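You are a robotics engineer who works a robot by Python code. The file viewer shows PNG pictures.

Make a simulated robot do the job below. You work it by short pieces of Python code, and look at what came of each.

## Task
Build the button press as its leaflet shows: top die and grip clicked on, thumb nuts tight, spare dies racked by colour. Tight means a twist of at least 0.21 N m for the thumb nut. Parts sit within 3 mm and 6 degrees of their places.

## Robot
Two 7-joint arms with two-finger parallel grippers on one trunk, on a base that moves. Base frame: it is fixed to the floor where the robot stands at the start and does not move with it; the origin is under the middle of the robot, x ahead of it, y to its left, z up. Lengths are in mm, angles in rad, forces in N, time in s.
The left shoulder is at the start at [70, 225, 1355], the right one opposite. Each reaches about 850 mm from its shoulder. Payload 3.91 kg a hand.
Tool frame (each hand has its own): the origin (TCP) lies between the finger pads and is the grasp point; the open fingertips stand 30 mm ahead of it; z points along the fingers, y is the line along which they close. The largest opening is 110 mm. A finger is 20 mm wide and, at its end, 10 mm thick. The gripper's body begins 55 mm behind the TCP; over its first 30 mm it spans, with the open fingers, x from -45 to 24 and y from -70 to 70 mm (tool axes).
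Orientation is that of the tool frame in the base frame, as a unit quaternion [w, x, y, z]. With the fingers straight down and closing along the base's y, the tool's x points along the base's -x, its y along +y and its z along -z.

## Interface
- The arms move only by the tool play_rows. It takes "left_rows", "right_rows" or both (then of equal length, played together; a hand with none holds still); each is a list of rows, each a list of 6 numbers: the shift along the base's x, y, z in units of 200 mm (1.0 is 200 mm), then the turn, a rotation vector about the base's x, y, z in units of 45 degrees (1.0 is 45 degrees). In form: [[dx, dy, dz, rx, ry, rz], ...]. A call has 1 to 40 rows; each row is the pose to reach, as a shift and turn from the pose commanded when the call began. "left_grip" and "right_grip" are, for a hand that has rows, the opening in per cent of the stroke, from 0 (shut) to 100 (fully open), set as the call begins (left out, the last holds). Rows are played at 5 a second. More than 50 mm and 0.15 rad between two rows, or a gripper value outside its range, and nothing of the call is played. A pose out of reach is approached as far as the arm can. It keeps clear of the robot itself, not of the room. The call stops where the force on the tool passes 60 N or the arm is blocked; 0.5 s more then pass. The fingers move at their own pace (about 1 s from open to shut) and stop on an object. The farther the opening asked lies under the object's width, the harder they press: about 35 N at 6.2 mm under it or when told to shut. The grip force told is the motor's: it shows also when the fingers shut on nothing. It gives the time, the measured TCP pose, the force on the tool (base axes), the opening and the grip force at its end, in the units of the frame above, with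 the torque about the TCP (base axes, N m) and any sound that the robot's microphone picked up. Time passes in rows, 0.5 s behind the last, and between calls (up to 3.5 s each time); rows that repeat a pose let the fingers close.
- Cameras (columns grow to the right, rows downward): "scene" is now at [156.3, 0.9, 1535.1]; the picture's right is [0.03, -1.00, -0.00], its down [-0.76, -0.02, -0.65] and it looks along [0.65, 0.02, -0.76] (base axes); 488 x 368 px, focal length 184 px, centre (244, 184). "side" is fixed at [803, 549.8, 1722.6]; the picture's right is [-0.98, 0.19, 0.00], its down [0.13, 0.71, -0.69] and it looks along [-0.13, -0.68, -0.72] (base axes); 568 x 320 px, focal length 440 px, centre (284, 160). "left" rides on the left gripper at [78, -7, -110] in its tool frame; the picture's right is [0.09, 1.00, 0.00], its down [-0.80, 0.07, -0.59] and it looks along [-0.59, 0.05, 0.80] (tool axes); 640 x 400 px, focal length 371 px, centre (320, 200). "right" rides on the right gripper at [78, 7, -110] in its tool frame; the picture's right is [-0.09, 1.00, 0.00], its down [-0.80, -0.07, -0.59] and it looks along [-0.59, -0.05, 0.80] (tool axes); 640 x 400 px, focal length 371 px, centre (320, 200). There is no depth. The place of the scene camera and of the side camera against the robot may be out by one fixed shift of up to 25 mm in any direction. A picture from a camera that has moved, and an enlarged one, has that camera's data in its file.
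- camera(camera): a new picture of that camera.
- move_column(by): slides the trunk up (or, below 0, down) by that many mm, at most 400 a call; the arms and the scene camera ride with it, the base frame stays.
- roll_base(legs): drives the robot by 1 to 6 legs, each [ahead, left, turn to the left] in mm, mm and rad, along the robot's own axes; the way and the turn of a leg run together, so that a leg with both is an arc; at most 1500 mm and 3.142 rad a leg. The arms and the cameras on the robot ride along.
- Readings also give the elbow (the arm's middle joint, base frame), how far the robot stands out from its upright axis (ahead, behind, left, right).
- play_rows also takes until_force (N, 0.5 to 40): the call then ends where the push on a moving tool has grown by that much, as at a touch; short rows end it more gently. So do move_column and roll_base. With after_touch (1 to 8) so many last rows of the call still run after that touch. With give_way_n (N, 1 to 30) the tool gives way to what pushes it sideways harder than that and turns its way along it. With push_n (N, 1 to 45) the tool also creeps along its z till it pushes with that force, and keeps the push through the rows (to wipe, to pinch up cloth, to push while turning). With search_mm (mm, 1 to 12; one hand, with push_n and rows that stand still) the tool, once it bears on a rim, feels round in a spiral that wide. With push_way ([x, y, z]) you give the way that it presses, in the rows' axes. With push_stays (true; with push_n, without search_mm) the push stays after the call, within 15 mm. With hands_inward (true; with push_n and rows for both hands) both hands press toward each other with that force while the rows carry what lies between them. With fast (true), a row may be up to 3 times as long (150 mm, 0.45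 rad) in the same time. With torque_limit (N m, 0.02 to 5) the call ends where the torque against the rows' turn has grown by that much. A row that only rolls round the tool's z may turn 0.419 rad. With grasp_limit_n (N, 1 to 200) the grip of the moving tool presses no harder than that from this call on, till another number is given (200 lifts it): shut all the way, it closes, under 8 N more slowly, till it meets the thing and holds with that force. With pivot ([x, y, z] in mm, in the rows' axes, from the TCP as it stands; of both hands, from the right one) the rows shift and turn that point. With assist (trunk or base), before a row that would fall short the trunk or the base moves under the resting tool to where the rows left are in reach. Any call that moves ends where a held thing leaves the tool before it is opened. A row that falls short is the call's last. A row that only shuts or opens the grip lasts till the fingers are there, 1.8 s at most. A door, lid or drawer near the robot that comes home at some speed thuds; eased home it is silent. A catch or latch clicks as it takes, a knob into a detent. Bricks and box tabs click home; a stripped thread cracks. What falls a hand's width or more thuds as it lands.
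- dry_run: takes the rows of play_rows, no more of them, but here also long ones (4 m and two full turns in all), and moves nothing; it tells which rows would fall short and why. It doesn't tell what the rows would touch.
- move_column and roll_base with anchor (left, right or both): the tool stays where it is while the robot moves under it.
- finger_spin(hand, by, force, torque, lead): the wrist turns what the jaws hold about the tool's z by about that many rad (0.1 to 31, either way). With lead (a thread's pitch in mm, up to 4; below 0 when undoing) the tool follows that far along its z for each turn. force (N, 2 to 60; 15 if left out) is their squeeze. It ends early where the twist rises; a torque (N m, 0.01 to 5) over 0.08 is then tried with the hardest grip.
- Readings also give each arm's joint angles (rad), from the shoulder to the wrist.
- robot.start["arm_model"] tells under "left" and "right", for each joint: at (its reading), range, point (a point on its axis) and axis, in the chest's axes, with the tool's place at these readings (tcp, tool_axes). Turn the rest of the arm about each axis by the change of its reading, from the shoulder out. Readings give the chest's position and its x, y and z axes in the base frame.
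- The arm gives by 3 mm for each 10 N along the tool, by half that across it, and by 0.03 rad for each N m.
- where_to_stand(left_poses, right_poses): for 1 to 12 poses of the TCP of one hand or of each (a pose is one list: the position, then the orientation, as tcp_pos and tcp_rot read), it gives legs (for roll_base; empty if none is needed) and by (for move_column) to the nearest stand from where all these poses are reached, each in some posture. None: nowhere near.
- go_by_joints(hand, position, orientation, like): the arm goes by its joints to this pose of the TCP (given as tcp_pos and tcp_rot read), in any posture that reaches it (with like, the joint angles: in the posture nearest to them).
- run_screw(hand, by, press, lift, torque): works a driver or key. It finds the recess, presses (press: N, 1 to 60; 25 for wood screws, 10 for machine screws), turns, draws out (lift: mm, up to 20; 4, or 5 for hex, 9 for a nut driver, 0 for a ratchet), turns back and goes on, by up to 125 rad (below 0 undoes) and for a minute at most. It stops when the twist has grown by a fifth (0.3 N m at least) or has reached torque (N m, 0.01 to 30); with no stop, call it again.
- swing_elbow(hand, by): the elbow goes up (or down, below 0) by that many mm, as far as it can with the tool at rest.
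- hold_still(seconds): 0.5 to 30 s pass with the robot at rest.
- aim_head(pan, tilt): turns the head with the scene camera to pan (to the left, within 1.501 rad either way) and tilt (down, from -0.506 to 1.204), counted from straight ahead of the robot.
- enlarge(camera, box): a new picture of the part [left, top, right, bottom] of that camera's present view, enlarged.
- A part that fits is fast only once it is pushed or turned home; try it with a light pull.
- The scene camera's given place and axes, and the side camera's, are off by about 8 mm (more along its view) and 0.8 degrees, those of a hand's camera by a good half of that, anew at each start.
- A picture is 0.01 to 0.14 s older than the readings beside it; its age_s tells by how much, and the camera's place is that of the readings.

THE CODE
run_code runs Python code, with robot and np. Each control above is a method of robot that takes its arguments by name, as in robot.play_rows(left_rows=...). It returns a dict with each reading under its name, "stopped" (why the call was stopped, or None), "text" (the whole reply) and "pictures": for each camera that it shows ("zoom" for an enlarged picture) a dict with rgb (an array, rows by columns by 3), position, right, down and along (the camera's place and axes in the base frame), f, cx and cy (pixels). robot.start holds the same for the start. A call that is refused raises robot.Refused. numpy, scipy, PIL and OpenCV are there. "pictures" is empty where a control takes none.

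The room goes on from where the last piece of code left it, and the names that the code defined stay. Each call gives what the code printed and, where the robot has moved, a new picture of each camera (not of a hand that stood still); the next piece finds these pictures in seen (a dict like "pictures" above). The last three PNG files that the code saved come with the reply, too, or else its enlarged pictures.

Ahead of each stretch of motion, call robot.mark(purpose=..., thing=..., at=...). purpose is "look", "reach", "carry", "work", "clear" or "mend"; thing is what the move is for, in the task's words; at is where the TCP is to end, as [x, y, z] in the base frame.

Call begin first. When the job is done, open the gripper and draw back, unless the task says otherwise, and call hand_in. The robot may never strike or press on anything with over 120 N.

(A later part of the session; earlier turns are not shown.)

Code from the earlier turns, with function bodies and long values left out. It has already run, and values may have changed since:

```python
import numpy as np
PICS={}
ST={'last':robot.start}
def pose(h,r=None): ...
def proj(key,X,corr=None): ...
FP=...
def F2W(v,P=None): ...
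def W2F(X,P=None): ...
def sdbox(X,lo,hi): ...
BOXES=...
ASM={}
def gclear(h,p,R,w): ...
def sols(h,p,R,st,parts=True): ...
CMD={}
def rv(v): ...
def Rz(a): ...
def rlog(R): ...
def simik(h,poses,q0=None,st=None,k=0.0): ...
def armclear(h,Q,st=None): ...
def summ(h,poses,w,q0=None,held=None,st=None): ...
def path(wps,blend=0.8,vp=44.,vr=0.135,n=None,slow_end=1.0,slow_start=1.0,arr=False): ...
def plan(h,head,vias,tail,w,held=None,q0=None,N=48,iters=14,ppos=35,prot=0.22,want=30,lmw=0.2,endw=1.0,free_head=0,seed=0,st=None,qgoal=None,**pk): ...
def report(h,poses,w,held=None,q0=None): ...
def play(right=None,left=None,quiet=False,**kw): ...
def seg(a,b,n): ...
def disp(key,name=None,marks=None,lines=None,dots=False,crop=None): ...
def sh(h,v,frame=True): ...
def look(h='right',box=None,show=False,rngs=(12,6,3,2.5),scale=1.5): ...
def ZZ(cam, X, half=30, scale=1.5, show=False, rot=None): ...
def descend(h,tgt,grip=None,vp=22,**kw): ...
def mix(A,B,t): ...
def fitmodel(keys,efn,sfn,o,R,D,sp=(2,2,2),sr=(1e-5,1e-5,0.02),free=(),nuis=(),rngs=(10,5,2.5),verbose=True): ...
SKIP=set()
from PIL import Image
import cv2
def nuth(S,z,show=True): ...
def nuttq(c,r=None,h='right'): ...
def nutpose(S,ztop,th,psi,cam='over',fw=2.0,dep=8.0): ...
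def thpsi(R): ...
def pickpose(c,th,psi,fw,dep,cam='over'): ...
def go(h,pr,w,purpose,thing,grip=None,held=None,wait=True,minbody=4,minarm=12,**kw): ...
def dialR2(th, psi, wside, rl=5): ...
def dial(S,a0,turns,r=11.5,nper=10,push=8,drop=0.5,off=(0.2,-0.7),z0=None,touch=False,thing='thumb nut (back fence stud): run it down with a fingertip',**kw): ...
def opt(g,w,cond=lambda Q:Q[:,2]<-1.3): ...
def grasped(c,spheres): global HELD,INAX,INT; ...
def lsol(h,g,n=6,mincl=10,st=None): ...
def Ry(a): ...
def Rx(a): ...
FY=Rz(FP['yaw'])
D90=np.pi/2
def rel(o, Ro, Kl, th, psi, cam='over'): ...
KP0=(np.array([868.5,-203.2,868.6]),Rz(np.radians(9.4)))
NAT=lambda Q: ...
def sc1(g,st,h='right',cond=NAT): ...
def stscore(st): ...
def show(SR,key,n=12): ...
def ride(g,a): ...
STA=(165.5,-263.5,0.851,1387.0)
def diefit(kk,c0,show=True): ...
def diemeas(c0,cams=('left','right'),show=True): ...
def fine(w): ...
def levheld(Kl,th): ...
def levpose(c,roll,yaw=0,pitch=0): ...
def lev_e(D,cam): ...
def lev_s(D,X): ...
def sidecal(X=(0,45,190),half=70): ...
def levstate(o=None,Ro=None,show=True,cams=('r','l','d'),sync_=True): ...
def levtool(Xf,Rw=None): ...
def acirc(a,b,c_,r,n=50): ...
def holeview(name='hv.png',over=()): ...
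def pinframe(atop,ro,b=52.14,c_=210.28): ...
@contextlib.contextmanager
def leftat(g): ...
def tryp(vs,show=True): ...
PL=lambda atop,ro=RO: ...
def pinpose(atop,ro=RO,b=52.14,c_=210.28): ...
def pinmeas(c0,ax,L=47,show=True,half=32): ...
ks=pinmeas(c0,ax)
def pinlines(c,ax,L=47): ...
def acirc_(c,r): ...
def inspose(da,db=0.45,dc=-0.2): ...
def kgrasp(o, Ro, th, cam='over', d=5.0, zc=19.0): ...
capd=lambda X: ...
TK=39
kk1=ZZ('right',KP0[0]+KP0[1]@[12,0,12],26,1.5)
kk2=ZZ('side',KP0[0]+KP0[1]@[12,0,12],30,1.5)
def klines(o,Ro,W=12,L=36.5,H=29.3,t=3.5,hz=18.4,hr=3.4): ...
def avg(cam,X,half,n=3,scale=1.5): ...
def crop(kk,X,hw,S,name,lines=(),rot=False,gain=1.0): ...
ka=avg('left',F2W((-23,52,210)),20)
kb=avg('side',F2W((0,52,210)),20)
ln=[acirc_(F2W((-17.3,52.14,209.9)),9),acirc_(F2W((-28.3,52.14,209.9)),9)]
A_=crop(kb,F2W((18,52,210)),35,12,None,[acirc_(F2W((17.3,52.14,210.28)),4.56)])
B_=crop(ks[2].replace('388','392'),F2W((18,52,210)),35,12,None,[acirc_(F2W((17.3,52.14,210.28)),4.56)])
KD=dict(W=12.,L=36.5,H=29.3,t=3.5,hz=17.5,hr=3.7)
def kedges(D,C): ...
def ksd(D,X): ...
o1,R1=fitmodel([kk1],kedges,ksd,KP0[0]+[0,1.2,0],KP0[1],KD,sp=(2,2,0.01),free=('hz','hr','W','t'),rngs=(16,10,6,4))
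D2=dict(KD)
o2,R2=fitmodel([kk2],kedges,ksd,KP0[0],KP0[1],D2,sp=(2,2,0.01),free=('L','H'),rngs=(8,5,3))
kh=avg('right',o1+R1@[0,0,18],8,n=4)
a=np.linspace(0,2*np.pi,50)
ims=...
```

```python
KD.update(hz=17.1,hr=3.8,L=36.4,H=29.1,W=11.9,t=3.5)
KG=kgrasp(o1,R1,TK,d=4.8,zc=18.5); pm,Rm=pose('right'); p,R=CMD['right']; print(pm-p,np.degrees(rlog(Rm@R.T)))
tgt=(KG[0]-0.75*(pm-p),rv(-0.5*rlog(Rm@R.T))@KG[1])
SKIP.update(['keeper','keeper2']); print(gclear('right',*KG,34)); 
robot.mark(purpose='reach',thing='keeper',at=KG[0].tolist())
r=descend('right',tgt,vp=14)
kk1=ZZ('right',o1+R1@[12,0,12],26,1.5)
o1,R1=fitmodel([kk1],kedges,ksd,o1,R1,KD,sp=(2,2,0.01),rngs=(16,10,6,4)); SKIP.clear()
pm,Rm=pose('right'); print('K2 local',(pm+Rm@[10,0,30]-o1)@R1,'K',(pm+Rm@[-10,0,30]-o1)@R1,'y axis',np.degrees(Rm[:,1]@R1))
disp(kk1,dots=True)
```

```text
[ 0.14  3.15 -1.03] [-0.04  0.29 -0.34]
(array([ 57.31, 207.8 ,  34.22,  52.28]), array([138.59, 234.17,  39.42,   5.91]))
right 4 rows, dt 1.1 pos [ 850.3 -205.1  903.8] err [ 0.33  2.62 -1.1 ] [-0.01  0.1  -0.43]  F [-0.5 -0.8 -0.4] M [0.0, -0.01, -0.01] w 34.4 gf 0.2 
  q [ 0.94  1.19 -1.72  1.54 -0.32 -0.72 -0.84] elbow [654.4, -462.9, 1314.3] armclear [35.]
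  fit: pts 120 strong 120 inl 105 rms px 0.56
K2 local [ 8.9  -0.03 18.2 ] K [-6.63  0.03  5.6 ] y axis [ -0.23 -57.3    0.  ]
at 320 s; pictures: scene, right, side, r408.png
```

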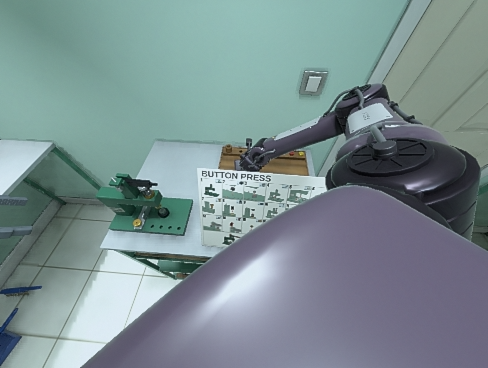

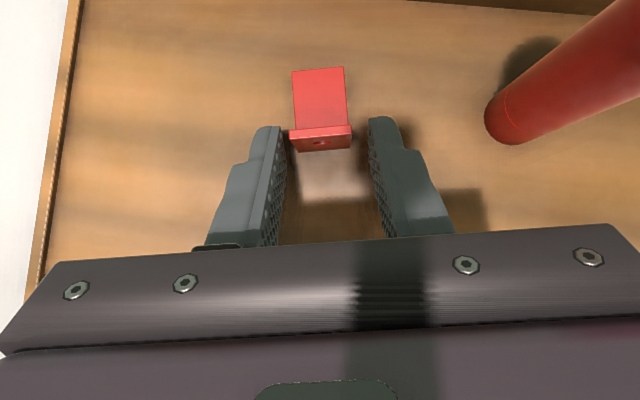

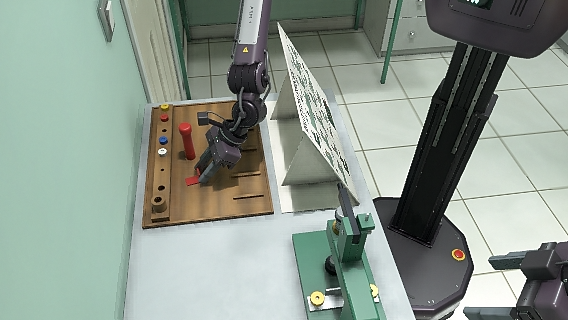

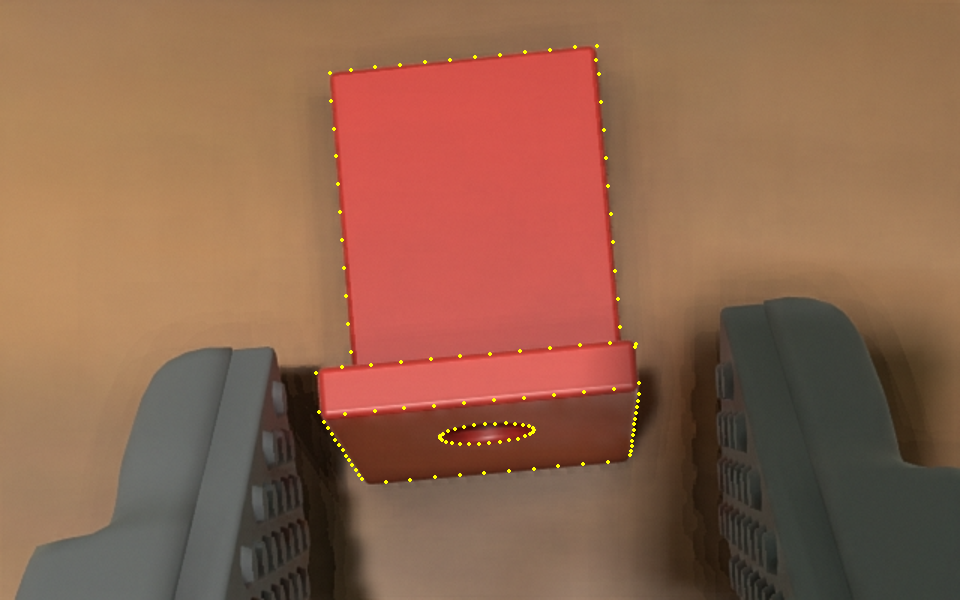

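```python
r=play(right=[CMD['right']],right_grip=0)
SKIP.update(['keeper','keeper2'])
kk1=ZZ('right',o1+R1@[12,0,12],26,1.5)
o1,R1=fitmodel([kk1],kedges,ksd,o1,R1,KD,sp=(2,2,0.3),sr=(0.005,0.03,0.02),rngs=(16,10,6,4)); SKIP.clear()
pm,Rm=pose('right'); print('K2 local',(pm+Rm@[10,0,30]-o1)@R1,'K',(pm+Rm@[-10,0,30]-o1)@R1,'y axis',np.degrees(Rm[:,1]@R1),R1[2])
disp(kk1,dots=True)
KIo,KIR=Rm.T@(o1-pm),Rm.T@R1
```

```text
right 1 rows, dt 0.8 pos [ 850.5 -205.   903.7] err [ 0.5   2.46 -1.09] [-0.07  0.18  0.11]  F [ 0.1 -0.4 -0.2] M [0.0, 0.0, 0.0] w 22.8 gf 35.4 
  q [ 0.94  1.19 -1.73  1.53 -0.31 -0.71 -0.85] elbow [653.3, -464.6, 1316.1] armclear [36.]
  >> None ['left_mean force: [-0.2, 0.06, 0.06]', 'right_mean force: [0.1, 0.06, 0.08]']
  fit: pts 95 strong 95 inl 78 rms px 0.53
K2 local [ 8.99  1.52 17.75] K [-6.57  1.57  5.18] y axis [ -0.08 -57.3   -0.11] [ 0. -0.  1.]
at 321 s; pictures: scene, right, side, r409.png
```

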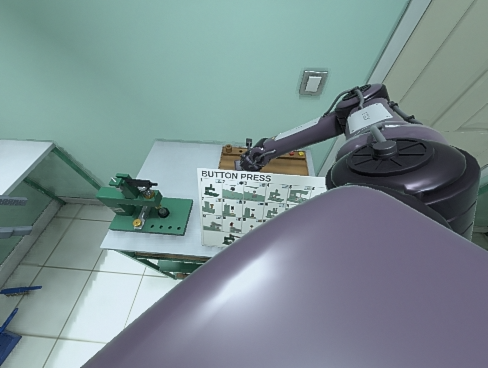

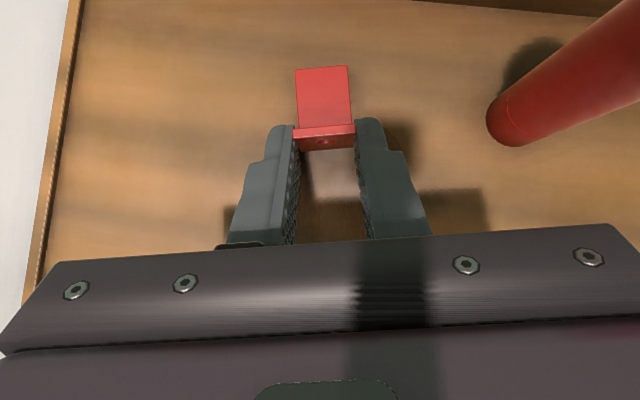

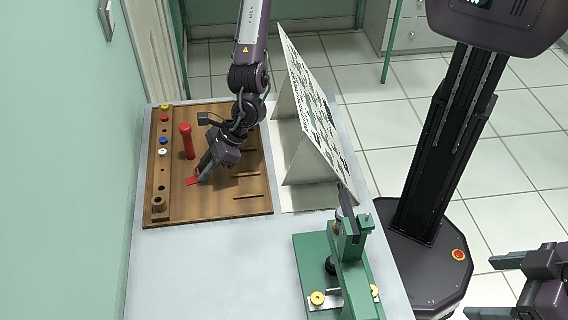

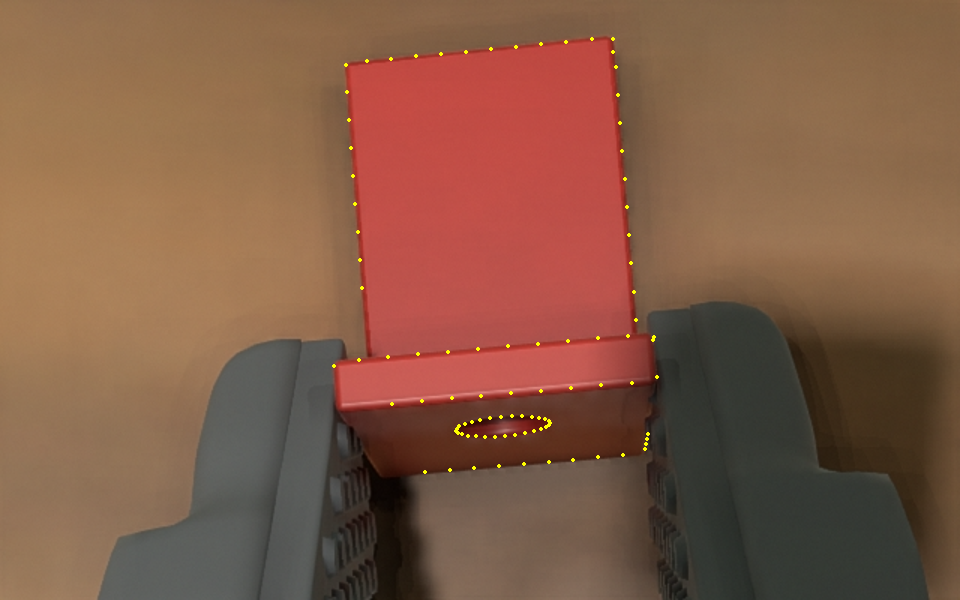

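```python
BOXES.pop('keeper',None); BOXES.pop('keeper2',None)
KP1=(F2W((FP['ta']-17.1,FP['tb'],241.3)),FY@Ry(D90))
def kpose(da,dc,db=0,yaw=0):
    Ro=FY@Rz(np.radians(yaw))@Ry(D90); hole=F2W((FP['ta']+da,FP['tb']+db,241.3+dc)); o=hole-Ro@[0,0,17.1]; R=Ro@KIR.T; return (o-R@KIo,R)
HELD=[(*(KIo+KIR@np.array(v)),5) for v in [(33,9,2),(33,-9,2),(18,9,2),(18,-9,2),(2,9,2),(2,-9,2),(2,9,25),(2,-9,25)]]
g=CMD['right']; up=(g[0]+[0,0,40],g[1]); hov=kpose(-5,22); pre=kpose(-8,68)
print(hov[0],thpsi(hov[1]))
vs=[(np.array([860,-130,1070.]),mix(g[1],hov[1],0.15)),(np.array([760,40,1230.]),mix(g[1],hov[1],0.6))]
pr4=plan('right',[g,up],vs,[pre,hov],24,held=HELD,iters=22,ppos=25,prot=0.25,lmw=0.15,slow_end=2.0,slow_start=1.6)
report('right',pr4[1:],24,HELD)
Q,e=simik('right',pr4); ac=armclear('right',Q)[0]
for (p_,R_),q,a_ in list(zip(pr4,Q,ac))[::2]+[(pr4[-1],Q[-1],ac[-1])]: print(p_.round(),thpsi(R_),q.round(2),[round(float(x.min()),1) for x in gclear('right',p_,R_,24)],round(a_),W2F(p_+R_@(KIo+KIR@[36,0,3.5])).round())
print(summ('right',path([hov,kpose(0,17),kpose(0,5)]),24,Q[-1]))
```

```text
[ 596.68  158.61 1164.31] (51, 180)
cost 35.7 {'n': 23, 'err': 0.0, 'arm': 42, 'at': 0, 'lm': 0.0, 'j': 5, 'lat': 12, 'dq': 0.28, 'qend': array([ 1.61, -0.04, -2.49,  0.38, -0.72,  1.76,  0.38]), 'el': array([ 558., -118., 1385.])}
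body[leaf,frame,parts,room] [63. 76. 36. 56.] fing [130.   8.  44.  42.] held [135.   4.  35.  34.]
[ 850. -207.  917.] (39, 12) [ 0.96  1.22 -1.71  1.56 -0.36 -0.71 -0.84] [33.4, 18.5] 42 [ 311. -296.    2.]
[ 854. -194.  954.] (34, 18) [ 1.03  1.28 -1.62  1.6  -0.54 -0.58 -0.74] [40.1, 53.6] 46 [ 311. -281.   35.]
[ 863. -167.  977.] (26, 38) [ 1.08  1.26 -1.54  1.5  -0.7  -0.29 -0.64] [53.5, 72.3] 51 [ 310. -250.   49.]
[ 870. -140.  999.] (25, 67) [ 1.13  1.21 -1.47  1.34 -0.81  0.01 -0.57] [70.7, 83.3] 56 [ 307. -217.   66.]
[ 860. -103. 1038.] (26, 94) [ 1.22  1.1  -1.42  1.18 -1.01  0.22 -0.48] [56.3, 116.6] 63 [ 284. -178.  100.]
[ 827.  -56. 1095.] (29, 118) [ 1.35  0.95 -1.39  1.03 -1.29  0.35 -0.35] [71.6, 166.3] 71 [ 237. -134.  154.]
[ 793.   -8. 1153.] (37, 134) [ 1.52  0.76 -1.5   0.82 -1.46  0.58 -0.23] [96.2, 130.0] 74 [189. -89. 211.]
[ 759.   40. 1211.] (46, 143) [ 1.72  0.54 -1.93  0.64 -1.46  1.11 -0.07] [115.5, 145.5] 73 [139. -43. 272.]
[ 702.   91. 1237.] (52, 154) [ 1.79  0.33 -2.23  0.61 -1.26  1.52  0.14] [150.1, 126.8] 89 [ 72.   2. 301.]
[ 638.  131. 1221.] (52, 169) [ 1.78  0.13 -2.39  0.57 -1.01  1.68  0.24] [146.7, 68.5] 90 [  5.  32. 285.]
[ 595.  159. 1193.] (51, 180) [ 1.68 -0.03 -2.48  0.44 -0.77  1.78  0.36] [95.8, 29.8] 111 [-39.  52. 256.]
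[ 597.  159. 1164.] (51, 180) [ 1.61 -0.04 -2.49  0.38 -0.72  1.76  0.38] [76.2, 8.0] 99 [-37.  52. 227.]
[ 597.  159. 1164.] (51, 180) [ 1.61 -0.04 -2.49  0.38 -0.72  1.76  0.38] [76.2, 8.0] 99 [-37.  52. 227.]
{'n': 1, 'err': 0.0, 'arm': 90, 'at': 0, 'lm': 0.06, 'j': 3, 'lat': 0, 'dq': 0, 'qend': array([ 1.55, -0.05, -2.5 ,  0.31, -0.64,  1.78,  0.43]), 'el': array([ 555., -117., 1368.])}
at 321 s; pictures: none, as the robot has not moved
```

```python
Qs,cl,lm,pw=sols('right',*kpose(0,5),STA); o=np.argsort(Qs[:,4])
for i in o[::max(1,len(o)//14)]: print(Qs[i].round(2),round(cl[i]),round(lm[i],2))
res=[]
for sd_,(t1,t2) in enumerate([((0,0,0.0),(0,0,0.0)),((0,0,-0.3),(0,0,-0.4)),((0,0,0.3),(0,0,0.4)),((-0.3,0,0),(-0.4,0,0)),((0.3,0,0),(0.4,0,0))]):
    vs=[(np.array([850,-130,1070.]),rv(np.array(t1))@mix(g[1],hov[1],0.15)),(np.array([740,20,1230.]),rv(np.array(t2))@mix(g[1],hov[1],0.6))]
    pr=plan('right',[g,up],vs,[pre,hov],24,held=HELD,iters=18,ppos=25,prot=0.25,lmw=0.2,endw=2,seed=sd_,slow_end=2.0,slow_start=1.6); res.append((pr,ST['vias']))
```

```text
[ 1.56 -0.06 -2.52  0.3  -0.65  1.79  0.42] 91 0.05
[ 1.56 -0.05 -2.5   0.32 -0.63  1.77  0.44] 90 0.06
[ 1.59 -0.01 -2.47  0.39 -0.57  1.73  0.5 ] 87 0.09
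[ 1.59 -0.   -2.46  0.41 -0.55  1.72  0.52] 86 0.1
[ 1.6   0.02 -2.45  0.44 -0.5   1.7   0.57] 84 0.11
[ 1.61  0.04 -2.44  0.48 -0.43  1.68  0.64] 80 0.13
[ 1.62  0.06 -2.43  0.51 -0.35  1.66  0.71] 77 0.14
[ 1.62  0.07 -2.43  0.53 -0.3   1.65  0.76] 75 0.14
[ 1.62  0.07 -2.42  0.53 -0.28  1.65  0.77] 74 0.14
[ 1.62  0.09 -2.42  0.55 -0.21  1.64  0.84] 71 0.14
[ 1.62  0.1  -2.42  0.56 -0.13  1.64  0.91] 69 0.14
[ 1.62  0.11 -2.42  0.57 -0.06  1.63  0.97] 66 0.14
[ 1.61  0.12 -2.42  0.57  0.02  1.63  1.04] 63 0.14
[ 1.61  0.12 -2.42  0.56  0.09  1.63  1.11] 60 0.14
[ 1.6   0.12 -2.42  0.56  0.17  1.64  1.18] 57 0.15
[ 1.58  0.13 -2.42  0.54  0.24  1.65  1.24] 54 0.15
[ 1.57  0.13 -2.41  0.53  0.3   1.65  1.3 ] 52 0.15
[ 1.57  0.13 -2.41  0.52  0.31  1.66  1.31] 52 0.15
[ 1.55  0.12 -2.4   0.5   0.39  1.67  1.38] 52 0.16
[ 1.53  0.12 -2.39  0.46  0.46  1.69  1.44] 52 0.18
[ 1.5   0.11 -2.37  0.42  0.53  1.71  1.51] 53 0.19
[ 1.5   0.11 -2.37  0.41  0.55  1.72  1.53] 53 0.2
[ 1.47  0.09 -2.34  0.36  0.6   1.75  1.58] 54 0.22
[ 1.44  0.07 -2.31  0.3   0.65  1.79  1.63] 56 0.22
[ 1.43  0.07 -2.3   0.28  0.66  1.8   1.65] 57 0.21
[ 1.39  0.04 -2.26  0.2   0.7   1.86  1.69] 60 0.15
cost 51.8 {'n': 19, 'err': 1.2, 'arm': 42, 'at': 0, 'lm': 0.0, 'j': 3, 'lat': 8, 'dq': 0.36, 'qend': array([ 1.62, -0.03, -2.48,  0.4 , -0.7 ,  1.75,  0.4 ]), 'el': array([ 561., -120., 1388.])}
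cost 32.6 {'n': 32, 'err': 0.0, 'arm': 42, 'at': 0, 'lm': 0.16, 'j': 3, 'lat': 31, 'dq': 0.18, 'qend': array([ 1.67,  0.09, -2.4 ,  0.6 , -0.31,  1.63,  0.77]), 'el': array([ 588., -144., 1404.])}
cost 53.3 {'n': 20, 'err': 3.3, 'arm': 42, 'at': 0, 'lm': 0.0, 'j': 3, 'lat': 9, 'dq': 0.47, 'qend': array([ 1.6 , -0.05, -2.5 ,  0.36, -0.74,  1.78,  0.36]), 'el': array([ 556., -117., 1383.])}
cost 48.9 {'n': 25, 'err': 0.0, 'arm': 42, 'at': 0, 'lm': 0.0, 'j': 5, 'lat': 12, 'dq': 0.29, 'qend': array([ 1.63, -0.02, -2.46,  0.43, -0.67,  1.73,  0.43]), 'el': array([ 564., -123., 1390.])}
cost 32.4 {'n': 31, 'err': 0.0, 'arm': 42, 'at': 0, 'lm': 0.16, 'j': 3, 'lat': 30, 'dq': 0.16, 'qend': array([ 1.67,  0.08, -2.41,  0.59, -0.37,  1.64,  0.72]), 'el': array([ 585., -141., 1403.])}
at 321 s; pictures: none, as the robot has not moved
```

```python
for j in (1,4):
    pr4=res[j][0]; report('right',pr4[1:],24,HELD)
    Q,e=simik('right',pr4); ac=armclear('right',Q)[0]
    for (p_,R_),q,a_ in list(zip(pr4,Q,ac))[::3]+[(pr4[-1],Q[-1],ac[-1])]: print(p_.round(),thpsi(R_),q.round(2),[round(float(x.min()),1) for x in gclear('right',p_,R_,24)],round(a_),W2F(p_+R_@(KIo+KIR@[36,0,3.5])).round())
    print(summ('right',path([hov,kpose(0,17),kpose(0,5)],vp=5),24,Q[-1]))
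```

```text
body[leaf,frame,parts,room] [56. 76. 37. 90.] fing [88.  8. 43. 42.] held [92.  4. 36. 34.]
[ 850. -207.  917.] (39, 12) [ 0.96  1.22 -1.71  1.56 -0.36 -0.71 -0.84] [33.4, 18.7] 42 [ 311. -296.    2.]
[ 838. -199.  966.] (31, 27) [ 1.03  1.36 -1.6   1.67 -0.55 -0.48 -0.66] [48.2, 56.0] 43 [ 292. -284.   43.]
[ 821. -186.  998.] (29, 63) [ 1.05  1.45 -1.54  1.68 -0.6  -0.08 -0.47] [64.9, 78.8] 58 [ 262. -264.   67.]
[ 803. -174. 1030.] (39, 90) [ 1.04  1.51 -1.51  1.64 -0.53  0.3  -0.27] [86.2, 107.2] 60 [ 230. -242.   97.]
[ 785. -161. 1062.] (55, 102) [ 0.99  1.54 -1.53  1.61 -0.3   0.63  0.02] [81.7, 126.5] 64 [ 200. -219.  133.]
[ 770. -114. 1109.] (69, 110) [ 0.99  1.47 -1.5   1.55 -0.15  0.85  0.41] [85.7, 98.8] 63 [ 169. -166.  187.]
[ 762.   -7. 1178.] (77, 124) [ 1.17  1.15 -1.41  1.3  -0.43  1.04  0.68] [112.4, 113.2] 60 [138. -62. 260.]
[ 744.  101. 1243.] (86, 136) [ 1.36  0.73 -1.48  0.85 -0.56  1.33  0.91] [108.3, 152.3] 61 [101.  38. 333.]
[ 683.  128. 1232.] (73, 153) [ 1.6   0.5  -1.92  0.75 -0.5   1.51  0.84] [149.8, 104.2] 59 [ 37.  47. 310.]
[ 623.  149. 1217.] (58, 170) [ 1.73  0.26 -2.25  0.71 -0.4   1.6   0.8 ] [128.5, 58.0] 73 [-16.  50. 284.]
[ 596.  159. 1174.] (51, 180) [ 1.69  0.1  -2.4   0.62 -0.32  1.63  0.78] [83.8, 12.8] 85 [-38.  52. 237.]
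[ 597.  159. 1164.] (51, 180) [ 1.67  0.09 -2.4   0.6  -0.31  1.63  0.77] [76.2, 8.0] 82 [-37.  52. 227.]
{'n': 6, 'err': 0.0, 'arm': 74, 'at': 5, 'lm': 0.15, 'j': 3, 'lat': 5, 'dq': 0.02, 'qend': array([ 1.61,  0.07, -2.42,  0.53, -0.28,  1.65,  0.77]), 'el': array([ 584., -139., 1387.])}
body[leaf,frame,parts,room] [61. 76. 36. 61.] fing [142.   8.  43.  42.] held [147.   4.  35.  34.]
[ 850. -207.  917.] (39, 12) [ 0.96  1.22 -1.71  1.56 -0.36 -0.71 -0.84] [33.4, 18.7] 42 [ 311. -296.    2.]
[ 849. -201.  965.] (33, 29) [ 1.02  1.37 -1.62  1.65 -0.48 -0.44 -0.71] [38.7, 49.5] 42 [ 303. -284.   44.]
[ 846. -192.  997.] (33, 63) [ 1.03  1.46 -1.56  1.61 -0.47 -0.01 -0.56] [42.9, 58.7] 61 [ 289. -264.   69.]
[ 844. -182. 1028.] (45, 86) [ 1.01  1.49 -1.54  1.51 -0.35  0.41 -0.36] [50.1, 75.6] 63 [ 275. -244.  101.]
[ 842. -173. 1060.] (61, 96) [ 0.92  1.47 -1.54  1.39 -0.06  0.76 -0.02] [64.9, 92.5] 64 [ 262. -223.  139.]
[ 829. -114. 1120.] (74, 110) [ 0.99  1.34 -1.46  1.27 -0.1   1.05  0.26] [74.7, 152.6] 44 [ 230. -159.  205.]
[ 810.  -29. 1194.] (85, 125) [ 1.17  1.08 -1.43  1.05 -0.3   1.32  0.46] [63.7, 151.7] 60 [188. -76. 286.]
[ 755.   52. 1234.] (84, 141) [ 1.43  0.82 -1.67  0.9  -0.39  1.47  0.6 ] [87.6, 159.7] 71 [117.  -8. 323.]
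[ 680.  102. 1223.] (67, 156) [ 1.69  0.57 -2.06  0.9  -0.43  1.48  0.63] [148.8, 101.5] 65 [ 40.  22. 297.]
[ 607.  150. 1210.] (53, 176) [ 1.77  0.19 -2.33  0.73 -0.43  1.6   0.7 ] [116.2, 47.1] 82 [-28.  48. 274.]
[ 597.  159. 1164.] (51, 180) [ 1.67  0.08 -2.41  0.59 -0.37  1.64  0.72] [76.2, 8.0] 84 [-37.  52. 227.]
[ 597.  159. 1164.] (51, 180) [ 1.67  0.08 -2.41  0.59 -0.37  1.64  0.72] [76.2, 8.0] 84 [-37.  52. 227.]
{'n': 6, 'err': 0.0, 'arm': 76, 'at': 5, 'lm': 0.14, 'j': 3, 'lat': 5, 'dq': 0.02, 'qend': array([ 1.61,  0.06, -2.42,  0.51, -0.34,  1.66,  0.72]), 'el': array([ 581., -137., 1386.])}
at 321 s; pictures: none, as the robot has not moved
```

```python
V2=res[1][1]; out=[]
for f1 in (0.3,0.5,0.7,1.0):
  for f2 in (0.2,0.4,0.6,0.8):
    for P1,P2 in (((800,-150,1070),(745,70,1235)),((820,-120,1080),(740,40,1225)),((775,-160,1080),(745,100,1243))):
        vs=[(np.array(P1,float),mix(mix(g[1],hov[1],0.3),V2[0][1],f1)),(np.array(P2,float),mix(mix(g[1],hov[1],0.7),V2[1][1],f2))]
        pr=path([g,up]+vs+[pre,hov],slow_end=2.0,slow_start=1.6); s=summ('right',pr,24); out.append((s['n'],s['lm'],s['arm'],s['err'],f1,f2,P1,s['qend'],pr))
for o_ in sorted([o_ for o_ in out if o_[1]>=0.1 and o_[2]>=35],key=lambda o:(o[0],-o[1]))[:6]: print(o_[:8])
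pr4=sorted([o_ for o_ in out if o_[1]>=0.1 and o_[2]>=35],key=lambda o:(o[0],-o[1]))[0][8]
report('right',pr4[1:],24,HELD)
Q,e=simik('right',pr4); ac=armclear('right',Q)[0]
for (p_,R_),q,a_ in list(zip(pr4,Q,ac))[::2]+[(pr4[-1],Q[-1],ac[-1])]: print(p_.round(),thpsi(R_),q.round(2),[round(float(x.min()),1) for x in gclear('right',p_,R_,24)],round(a_),W2F(p_+R_@(KIo+KIR@[36,0,3.5])).round())
```

```text
(27, 0.12, 42, 0.0, 0.7, 0.8, (775, -160, 1080), array([ 1.64,  0.01, -2.44,  0.47, -0.62,  1.71,  0.48]))
(27, 0.11, 42, 0.0, 0.7, 0.8, (800, -150, 1070), array([ 1.63, -0.01, -2.45,  0.44, -0.65,  1.72,  0.45]))
(27, 0.1, 42, 0.0, 0.7, 0.8, (820, -120, 1080), array([ 1.63, -0.02, -2.47,  0.42, -0.68,  1.74,  0.42]))
(28, 0.11, 42, 0.0, 1.0, 0.6, (775, -160, 1080), array([ 1.63, -0.  , -2.45,  0.45, -0.64,  1.72,  0.46]))
(28, 0.1, 42, 0.0, 1.0, 0.6, (800, -150, 1070), array([ 1.63, -0.01, -2.46,  0.43, -0.67,  1.73,  0.43]))
(29, 0.14, 42, 0.0, 1.0, 0.8, (800, -150, 1070), array([ 1.65,  0.04, -2.42,  0.52, -0.54,  1.67,  0.56]))
body[leaf,frame,parts,room] [55. 76. 37. 90.] fing [86.  8. 44. 43.] held [91.  4. 36. 34.]
[ 850. -207.  917.] (39, 12) [ 0.96  1.22 -1.71  1.56 -0.36 -0.71 -0.84] [33.4, 18.7] 42 [ 311. -296.    2.]
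[ 843. -203.  957.] (34, 18) [ 1.02  1.32 -1.63  1.66 -0.53 -0.6  -0.73] [46.0, 50.0] 44 [ 300. -290.   38.]
[ 828. -193.  985.] (27, 38) [ 1.06  1.39 -1.56  1.7  -0.66 -0.34 -0.58] [63.6, 67.6] 44 [ 276. -277.   58.]
[ 813. -184. 1012.] (26, 66) [ 1.09  1.45 -1.51  1.69 -0.72 -0.07 -0.45] [81.6, 88.7] 57 [ 251. -263.   79.]
[ 797. -174. 1039.] (31, 89) [ 1.1   1.49 -1.47  1.67 -0.73  0.19 -0.33] [101.1, 115.2] 64 [ 226. -247.  104.]
[ 783. -163. 1067.] (41, 103) [ 1.1   1.52 -1.46  1.65 -0.69  0.44 -0.19] [102.4, 127.6] 63 [ 201. -230.  132.]
[ 770. -119. 1105.] (49, 115) [ 1.16  1.4  -1.4   1.54 -0.8   0.64 -0.04] [100.2, 107.5] 46 [ 175. -183.  171.]
[ 762.  -48. 1150.] (56, 127) [ 1.29  1.14 -1.38  1.29 -1.04  0.81  0.05] [110.9, 86.4] 67 [ 150. -114.  218.]
[ 754.   24. 1195.] (65, 136) [ 1.46  0.83 -1.51  0.91 -1.22  1.08  0.08] [106.6, 128.6] 74 [126. -44. 268.]
[ 735.   96. 1235.] (74, 144) [ 1.59  0.47 -1.9   0.51 -1.05  1.58  0.32] [107.4, 140.5] 62 [ 94.  24. 314.]
[ 682.  125. 1229.] (66, 157) [ 1.66  0.32 -2.12  0.54 -0.89  1.65  0.4 ] [152.2, 103.4] 80 [ 40.  39. 302.]
[ 631.  144. 1218.] (57, 170) [ 1.72  0.16 -2.3   0.56 -0.78  1.69  0.43] [134.2, 61.7] 78 [ -8.  47. 284.]
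[ 595.  159. 1194.] (51, 180) [ 1.71  0.02 -2.43  0.52 -0.67  1.71  0.47] [96.2, 30.4] 106 [-39.  52. 257.]
[ 597.  159. 1164.] (51, 180) [ 1.64  0.01 -2.44  0.47 -0.62  1.71  0.48] [76.2, 8.0] 95 [-37.  52. 227.]
[ 597.  159. 1164.] (51, 180) [ 1.64  0.01 -2.44  0.47 -0.62  1.71  0.48] [76.2, 8.0] 95 [-37.  52. 227.]
at 321 s; pictures: none, as the robot has not moved
```

```python
pr4=[o_ for o_ in out if o_[4]==1.0 and o_[5]==0.8 and o_[6]==(800,-150,1070)][0][8]
r=go('right',pr4,24,'carry','keeper',held=HELD)
kr=look('right',box=[0,0,640,260],show=True); kl=look('left',box=[150,0,500,250]); sidecal()
```

```text
body[leaf,frame,parts,room] [59. 76. 33. 65.] fing [100.   8.  43.  19.] held [104.   4.  27.  11.]
right 29 rows, dt 7.1 pos [ 598.6  158.6 1165.1] err [ 1.92 -0.01  0.79] [-0.2  -0.16  0.02]  F [-0.1  0.2  0.4] M [0.01, 0.01, 0.0] w 22.8 gf 34.8 
  q [ 1.7   0.08 -2.4   0.62 -0.54  1.62  0.57] elbow [585.4, -142.0, 1414.7] armclear [93.]
  posture off plan by 0.1
  fit: pts 54 strong 53 inl 48 rms px 0.63
   ('right', 108) [-0.22 -0.42  0.25] [ 0.01 -0.02 -0.  ]
sync right [ 0.95 -1.03  0.04] [-0.16 -0.07 -0.02]
  fit: pts 252 strong 240 inl 234 rms px 0.39
   ('left', 108) [-0.32 -0.31  0.71] [-0.06 -0.02 -0.01]
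sync left [-1.26  0.97 -0.25] [-0.04 -0.04  0.01]
  fit: pts 100 strong 99 inl 98 rms px 0.44
   ('side', 0) [ 0.13 -0.15  0.26] [ 0.04 -0.01 -0.02]
at 328 s; pictures: scene, right, side, r410.png
```

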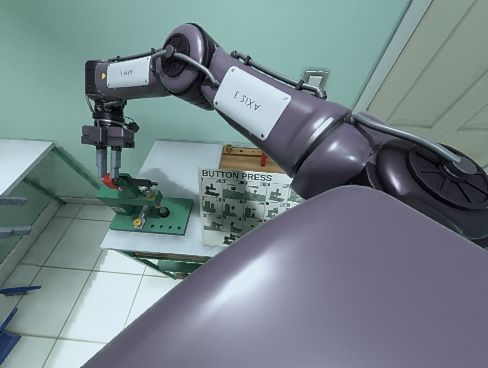

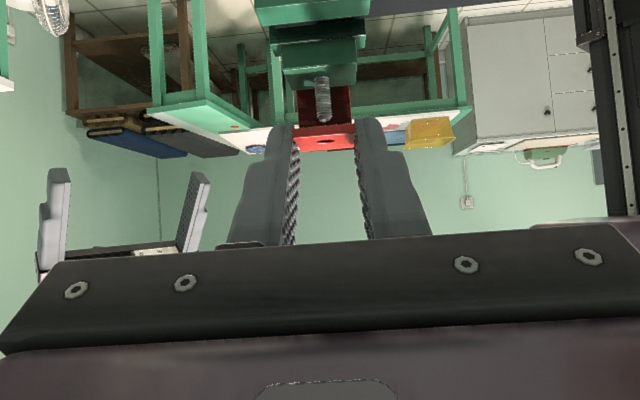

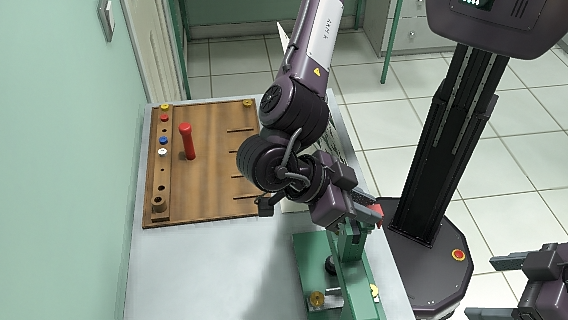

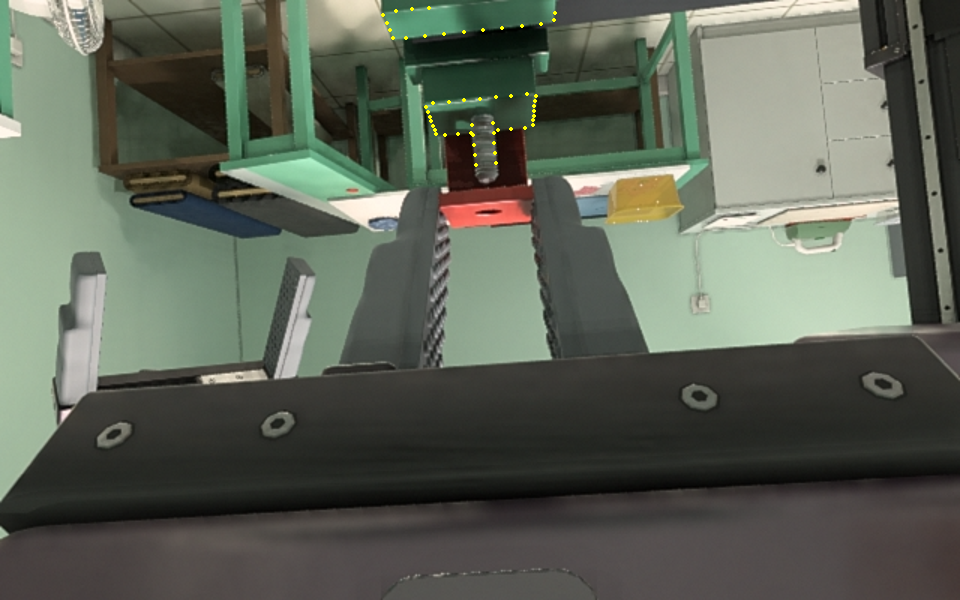

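```python
def kmeas(o0,R0,cams=('right','left','side'),show=True,sp=(2,2,2),sr=(0.02,0.02,0.02),rngs=(14,8,4,3)):
    X=o0+R0@[12,0,12]; ks=[ZZ(c_,X,{'right':22,'left':26,'side':26}[c_],1.5) for c_ in cams]
    o,Ro=fitmodel(ks,kedges,ksd,o0,R0,dict(KD),sp=sp,sr=sr,rngs=rngs)
    hb=W2F(o+Ro@[3.5,0,17.1]); print('hole underside - stud',(hb-[FP['ta'],FP['tb'],FP['ch']]).round(2),'rot (a,b,c) deg',np.degrees(rlog(FY.T@Ro@Ry(D90).T)).round(2))
    if show:
        for kk in ks: disp(kk,dots=True)
    return o,Ro
p,R=CMD['right']; ko,kR=kmeas(p+R@KIo,R@KIR)
```

```text
fit: pts 189 strong 184 inl 131 rms px 0.61
hole underside - stud [-4.32  0.44 21.41] rot (a,b,c) deg [0.26 0.3  0.32]
at 328 s; pictures: r413.png, l414.png, d415.png
```

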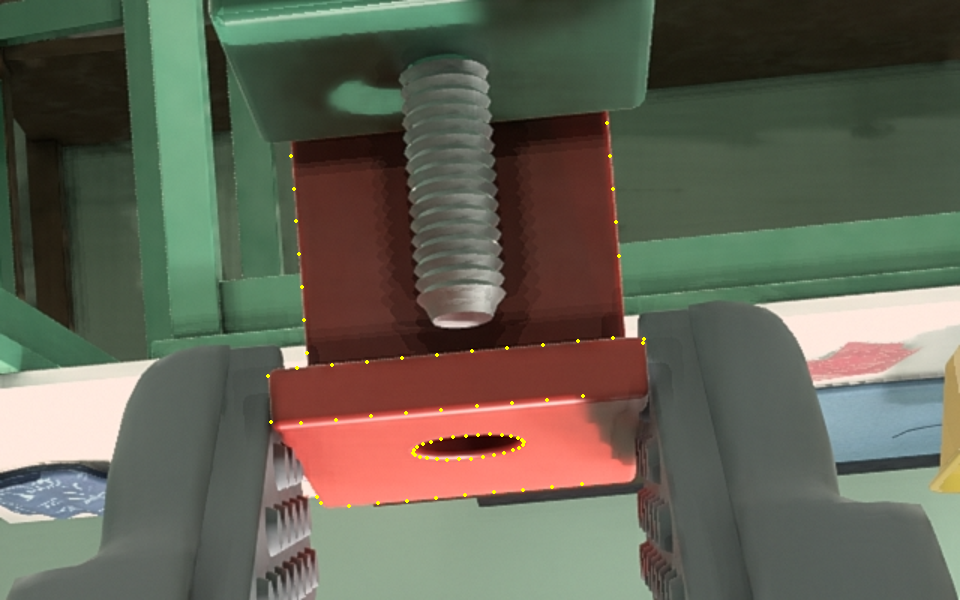

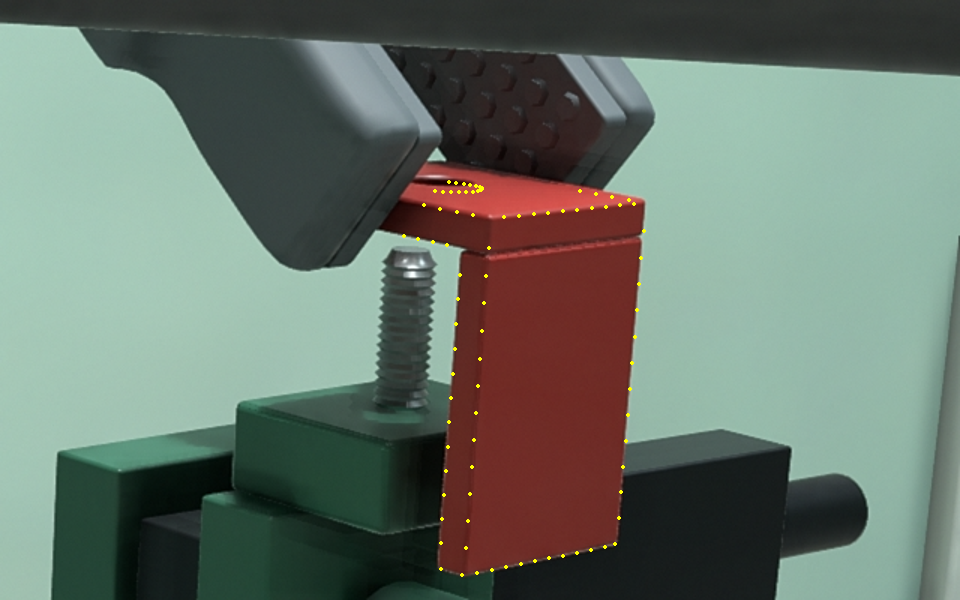

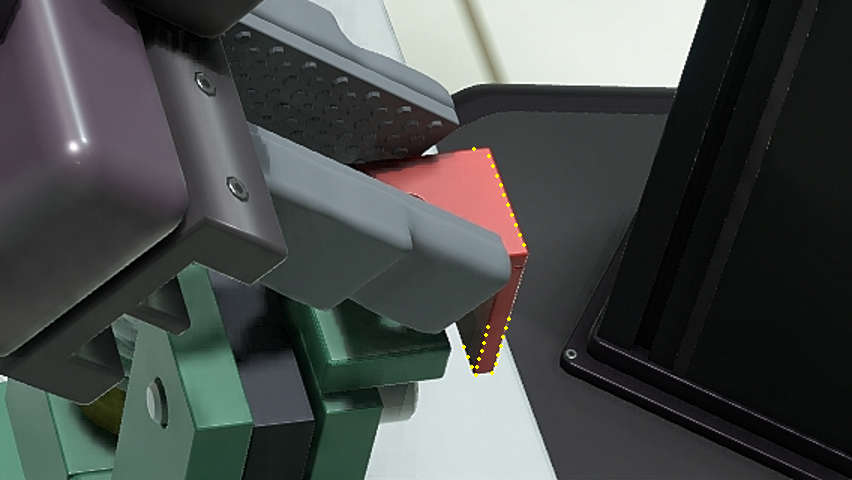

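```python
pm=pose('right')[0].copy()
ps=[sh('right',v) for v in [(2.6,-0.3,-0.6),(4.2,-0.45,-1.6),(4.3,-0.45,-3.6),(4.3,-0.45,-6.5),(4.3,-0.45,-10),(4.3,-0.45,-13.5),(4.3,-0.45,-16)]]
robot.mark(purpose='carry',thing='keeper',at=ps[-1][0].tolist())
r=play(right=ps,until_force=4); d=(pose('right')[0]-pm); print('went',d@FY)
kr=look('right',box=[0,0,640,260]); kl=look('left',box=[150,0,500,250]); sidecal()
ko,kR=kmeas(ko+d,kR)
```

```text
right 7 rows, dt 1.8 pos [ 602.4  159.2 1148.2] err [ 0.29  2.18 -0.23] [-0.11  0.09  0.09]  F [-0.7  0.   0. ] M [-0.02, 0.01, -0.02] w 22.8 gf 35.1 
  q [ 1.64  0.06 -2.42  0.56 -0.5   1.64  0.58] elbow [583.7, -138.5, 1399.9] armclear [85.]
went [  3.78   0.7  -16.9 ]
  fit: pts 58 strong 55 inl 51 rms px 0.44
   ('right', 109) [ 0.55  0.49 -0.22] [-0.02  0.02  0.  ]
sync right [-0.56  0.52  0.09] [-0.07  0.07  0.02]
  fit: pts 238 strong 225 inl 214 rms px 0.36
   ('left', 109) [-0.41 -0.17  0.76] [-0.06 -0.02 -0.01]
sync left [-0.24  0.04  0.23] [ 0.   -0.    0.01]
  fit: pts 72 strong 70 inl 68 rms px 0.37
   ('side', 0) [ 0.17 -0.05  0.34] [ 0.04 -0.    0.01]
  fit: pts 178 strong 171 inl 131 rms px 0.59
hole underside - stud [0.01 0.71 5.68] rot (a,b,c) deg [ 0.09  0.3  -0.35]
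at 330 s; pictures: scene, right, side, r419.png, l420.png, d421.png
```

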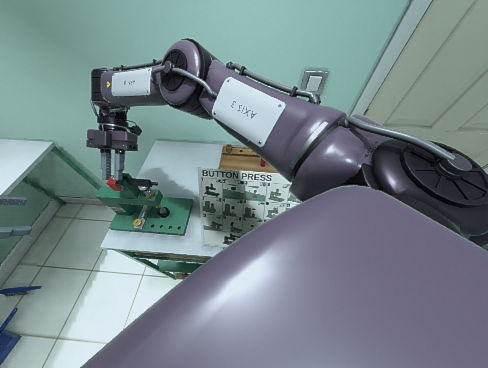

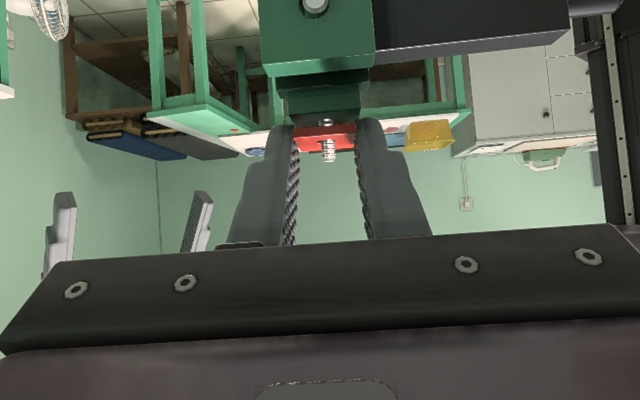

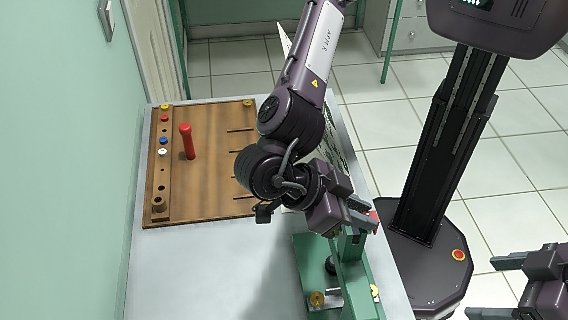

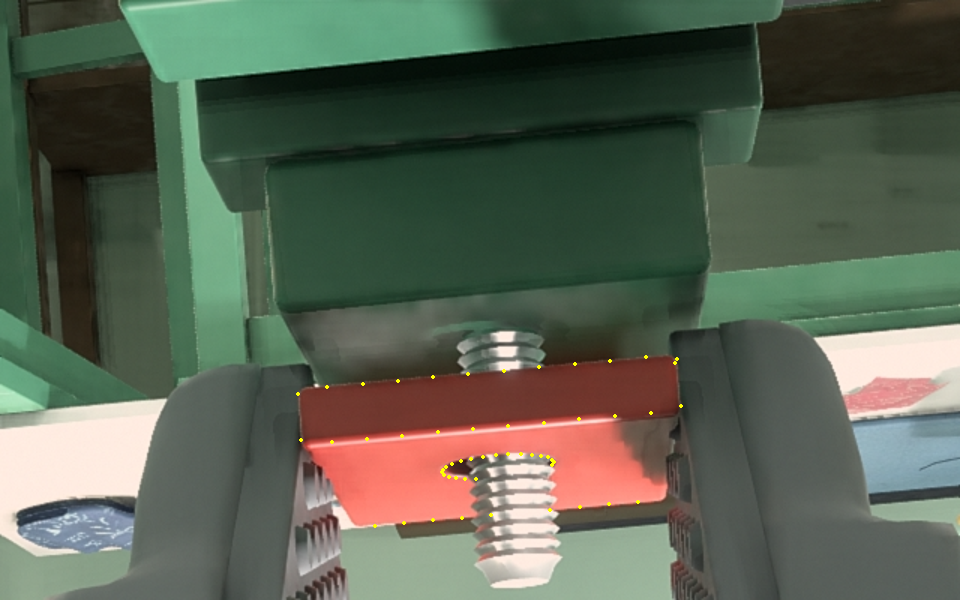

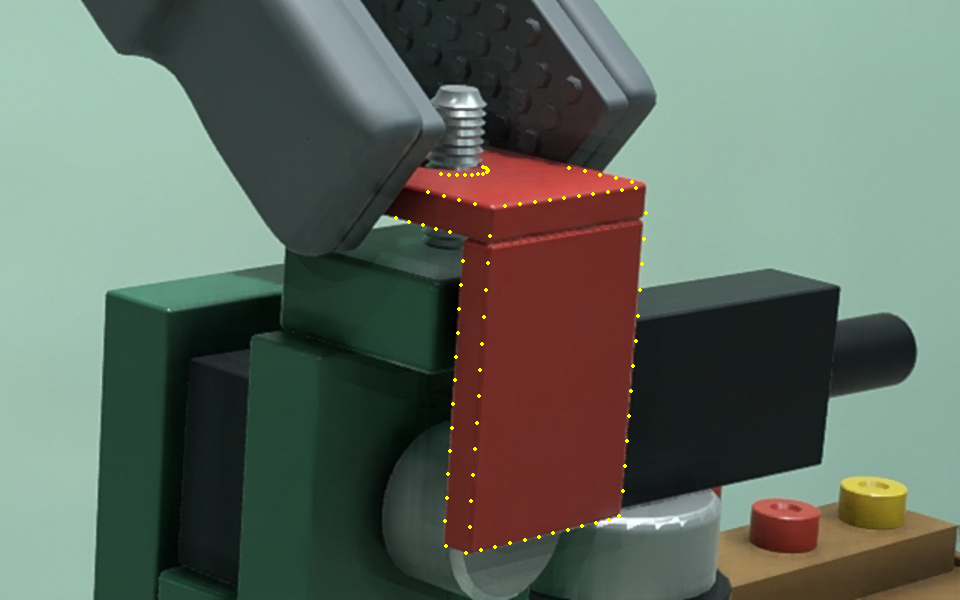

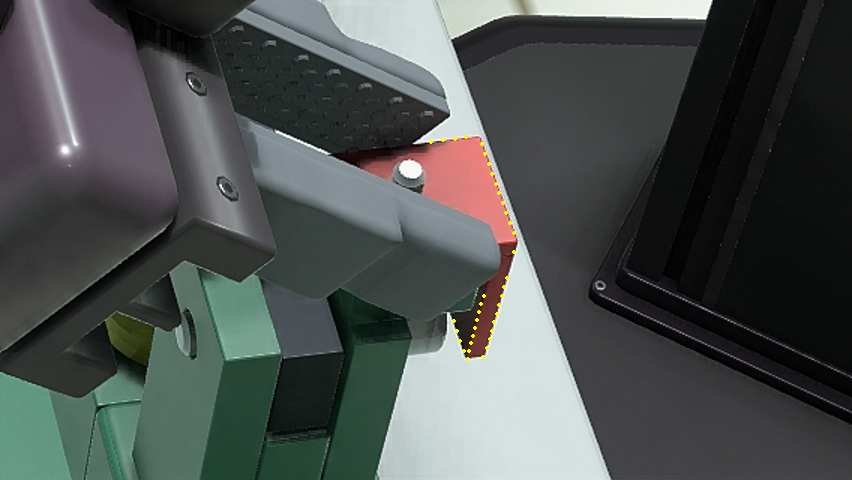

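```python
r=play(right=[sh('right',(0,-0.8,-1.4))],until_force=3)
robot.mark(purpose='clear',thing='keeper',at=CMD['right'][0].tolist())
r=play(right=[CMD['right']],right_grip=36)
kr=look('right',box=[0,0,640,260]); kl=look('left',box=[150,0,500,250])
ko,kR=kmeas(*KP1,sr=(0.05,0.05,0.05),rngs=(20,12,6,3))
```

```text
right 1 rows, dt 0.9 pos [ 602.4  159.2 1148.2] err [0.84 2.25 1.1 ] [ 0.14  0.01 -0.15] reset F [0.6 0.3 1. ] M [0.02, 0.01, -0.03] w 22.8 gf 35.4 
  q [ 1.65  0.06 -2.41  0.56 -0.5   1.63  0.58] elbow [585.2, -138.2, 1400.3] armclear [86.]
  >> stopped in row 1 (right hand): the force on the tool changed by as much as was asked; the commanded pose now lies on the row's line, as far along as the tool got ["stopped in row 1 (right hand): the force on the tool changed by as much as was asked; the commanded pose now lies on the row's line, as far along as the tool got"]
right 1 rows, dt 1.0 pos [ 602.7  159.6 1148. ] err [ 0.3  0.4 -0.2] [-0.15  0.   -0.05]  F [-0.4 -0.4  0.6] M [-0.01, 0.0, 0.0] w 40.1 gf 0.0 
  q [ 1.65  0.05 -2.42  0.55 -0.5   1.64  0.58] elbow [582.0, -139.7, 1396.2] armclear [86.]
  >> None ['left_mean force: [-0.13, 0.18, -0.1]', 'right_mean force: [0.13, -0.11, 0.19]']
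  fit: pts 68 strong 66 inl 54 rms px 0.58
   ('right', 111) [ 0.54 -0.19 -0.15] [0.02 0.01 0.01]
sync right [-0.57 -0.97 -0.63] [-0.15 -0.07  0.03]
  fit: pts 246 strong 240 inl 219 rms px 0.38
   ('left', 111) [-0.35 -0.14  0.61] [-0.06 -0.01 -0.  ]
sync left [ 0.2   0.25 -0.13] [-0.  0.  0.]
  fit: pts 220 strong 215 inl 124 rms px 0.56
hole underside - stud [0.   0.77 0.53] rot (a,b,c) deg [-0.31  0.42 -0.16]
at 332 s; pictures: scene, right, side, r424.png, l425.png, d426.png
```

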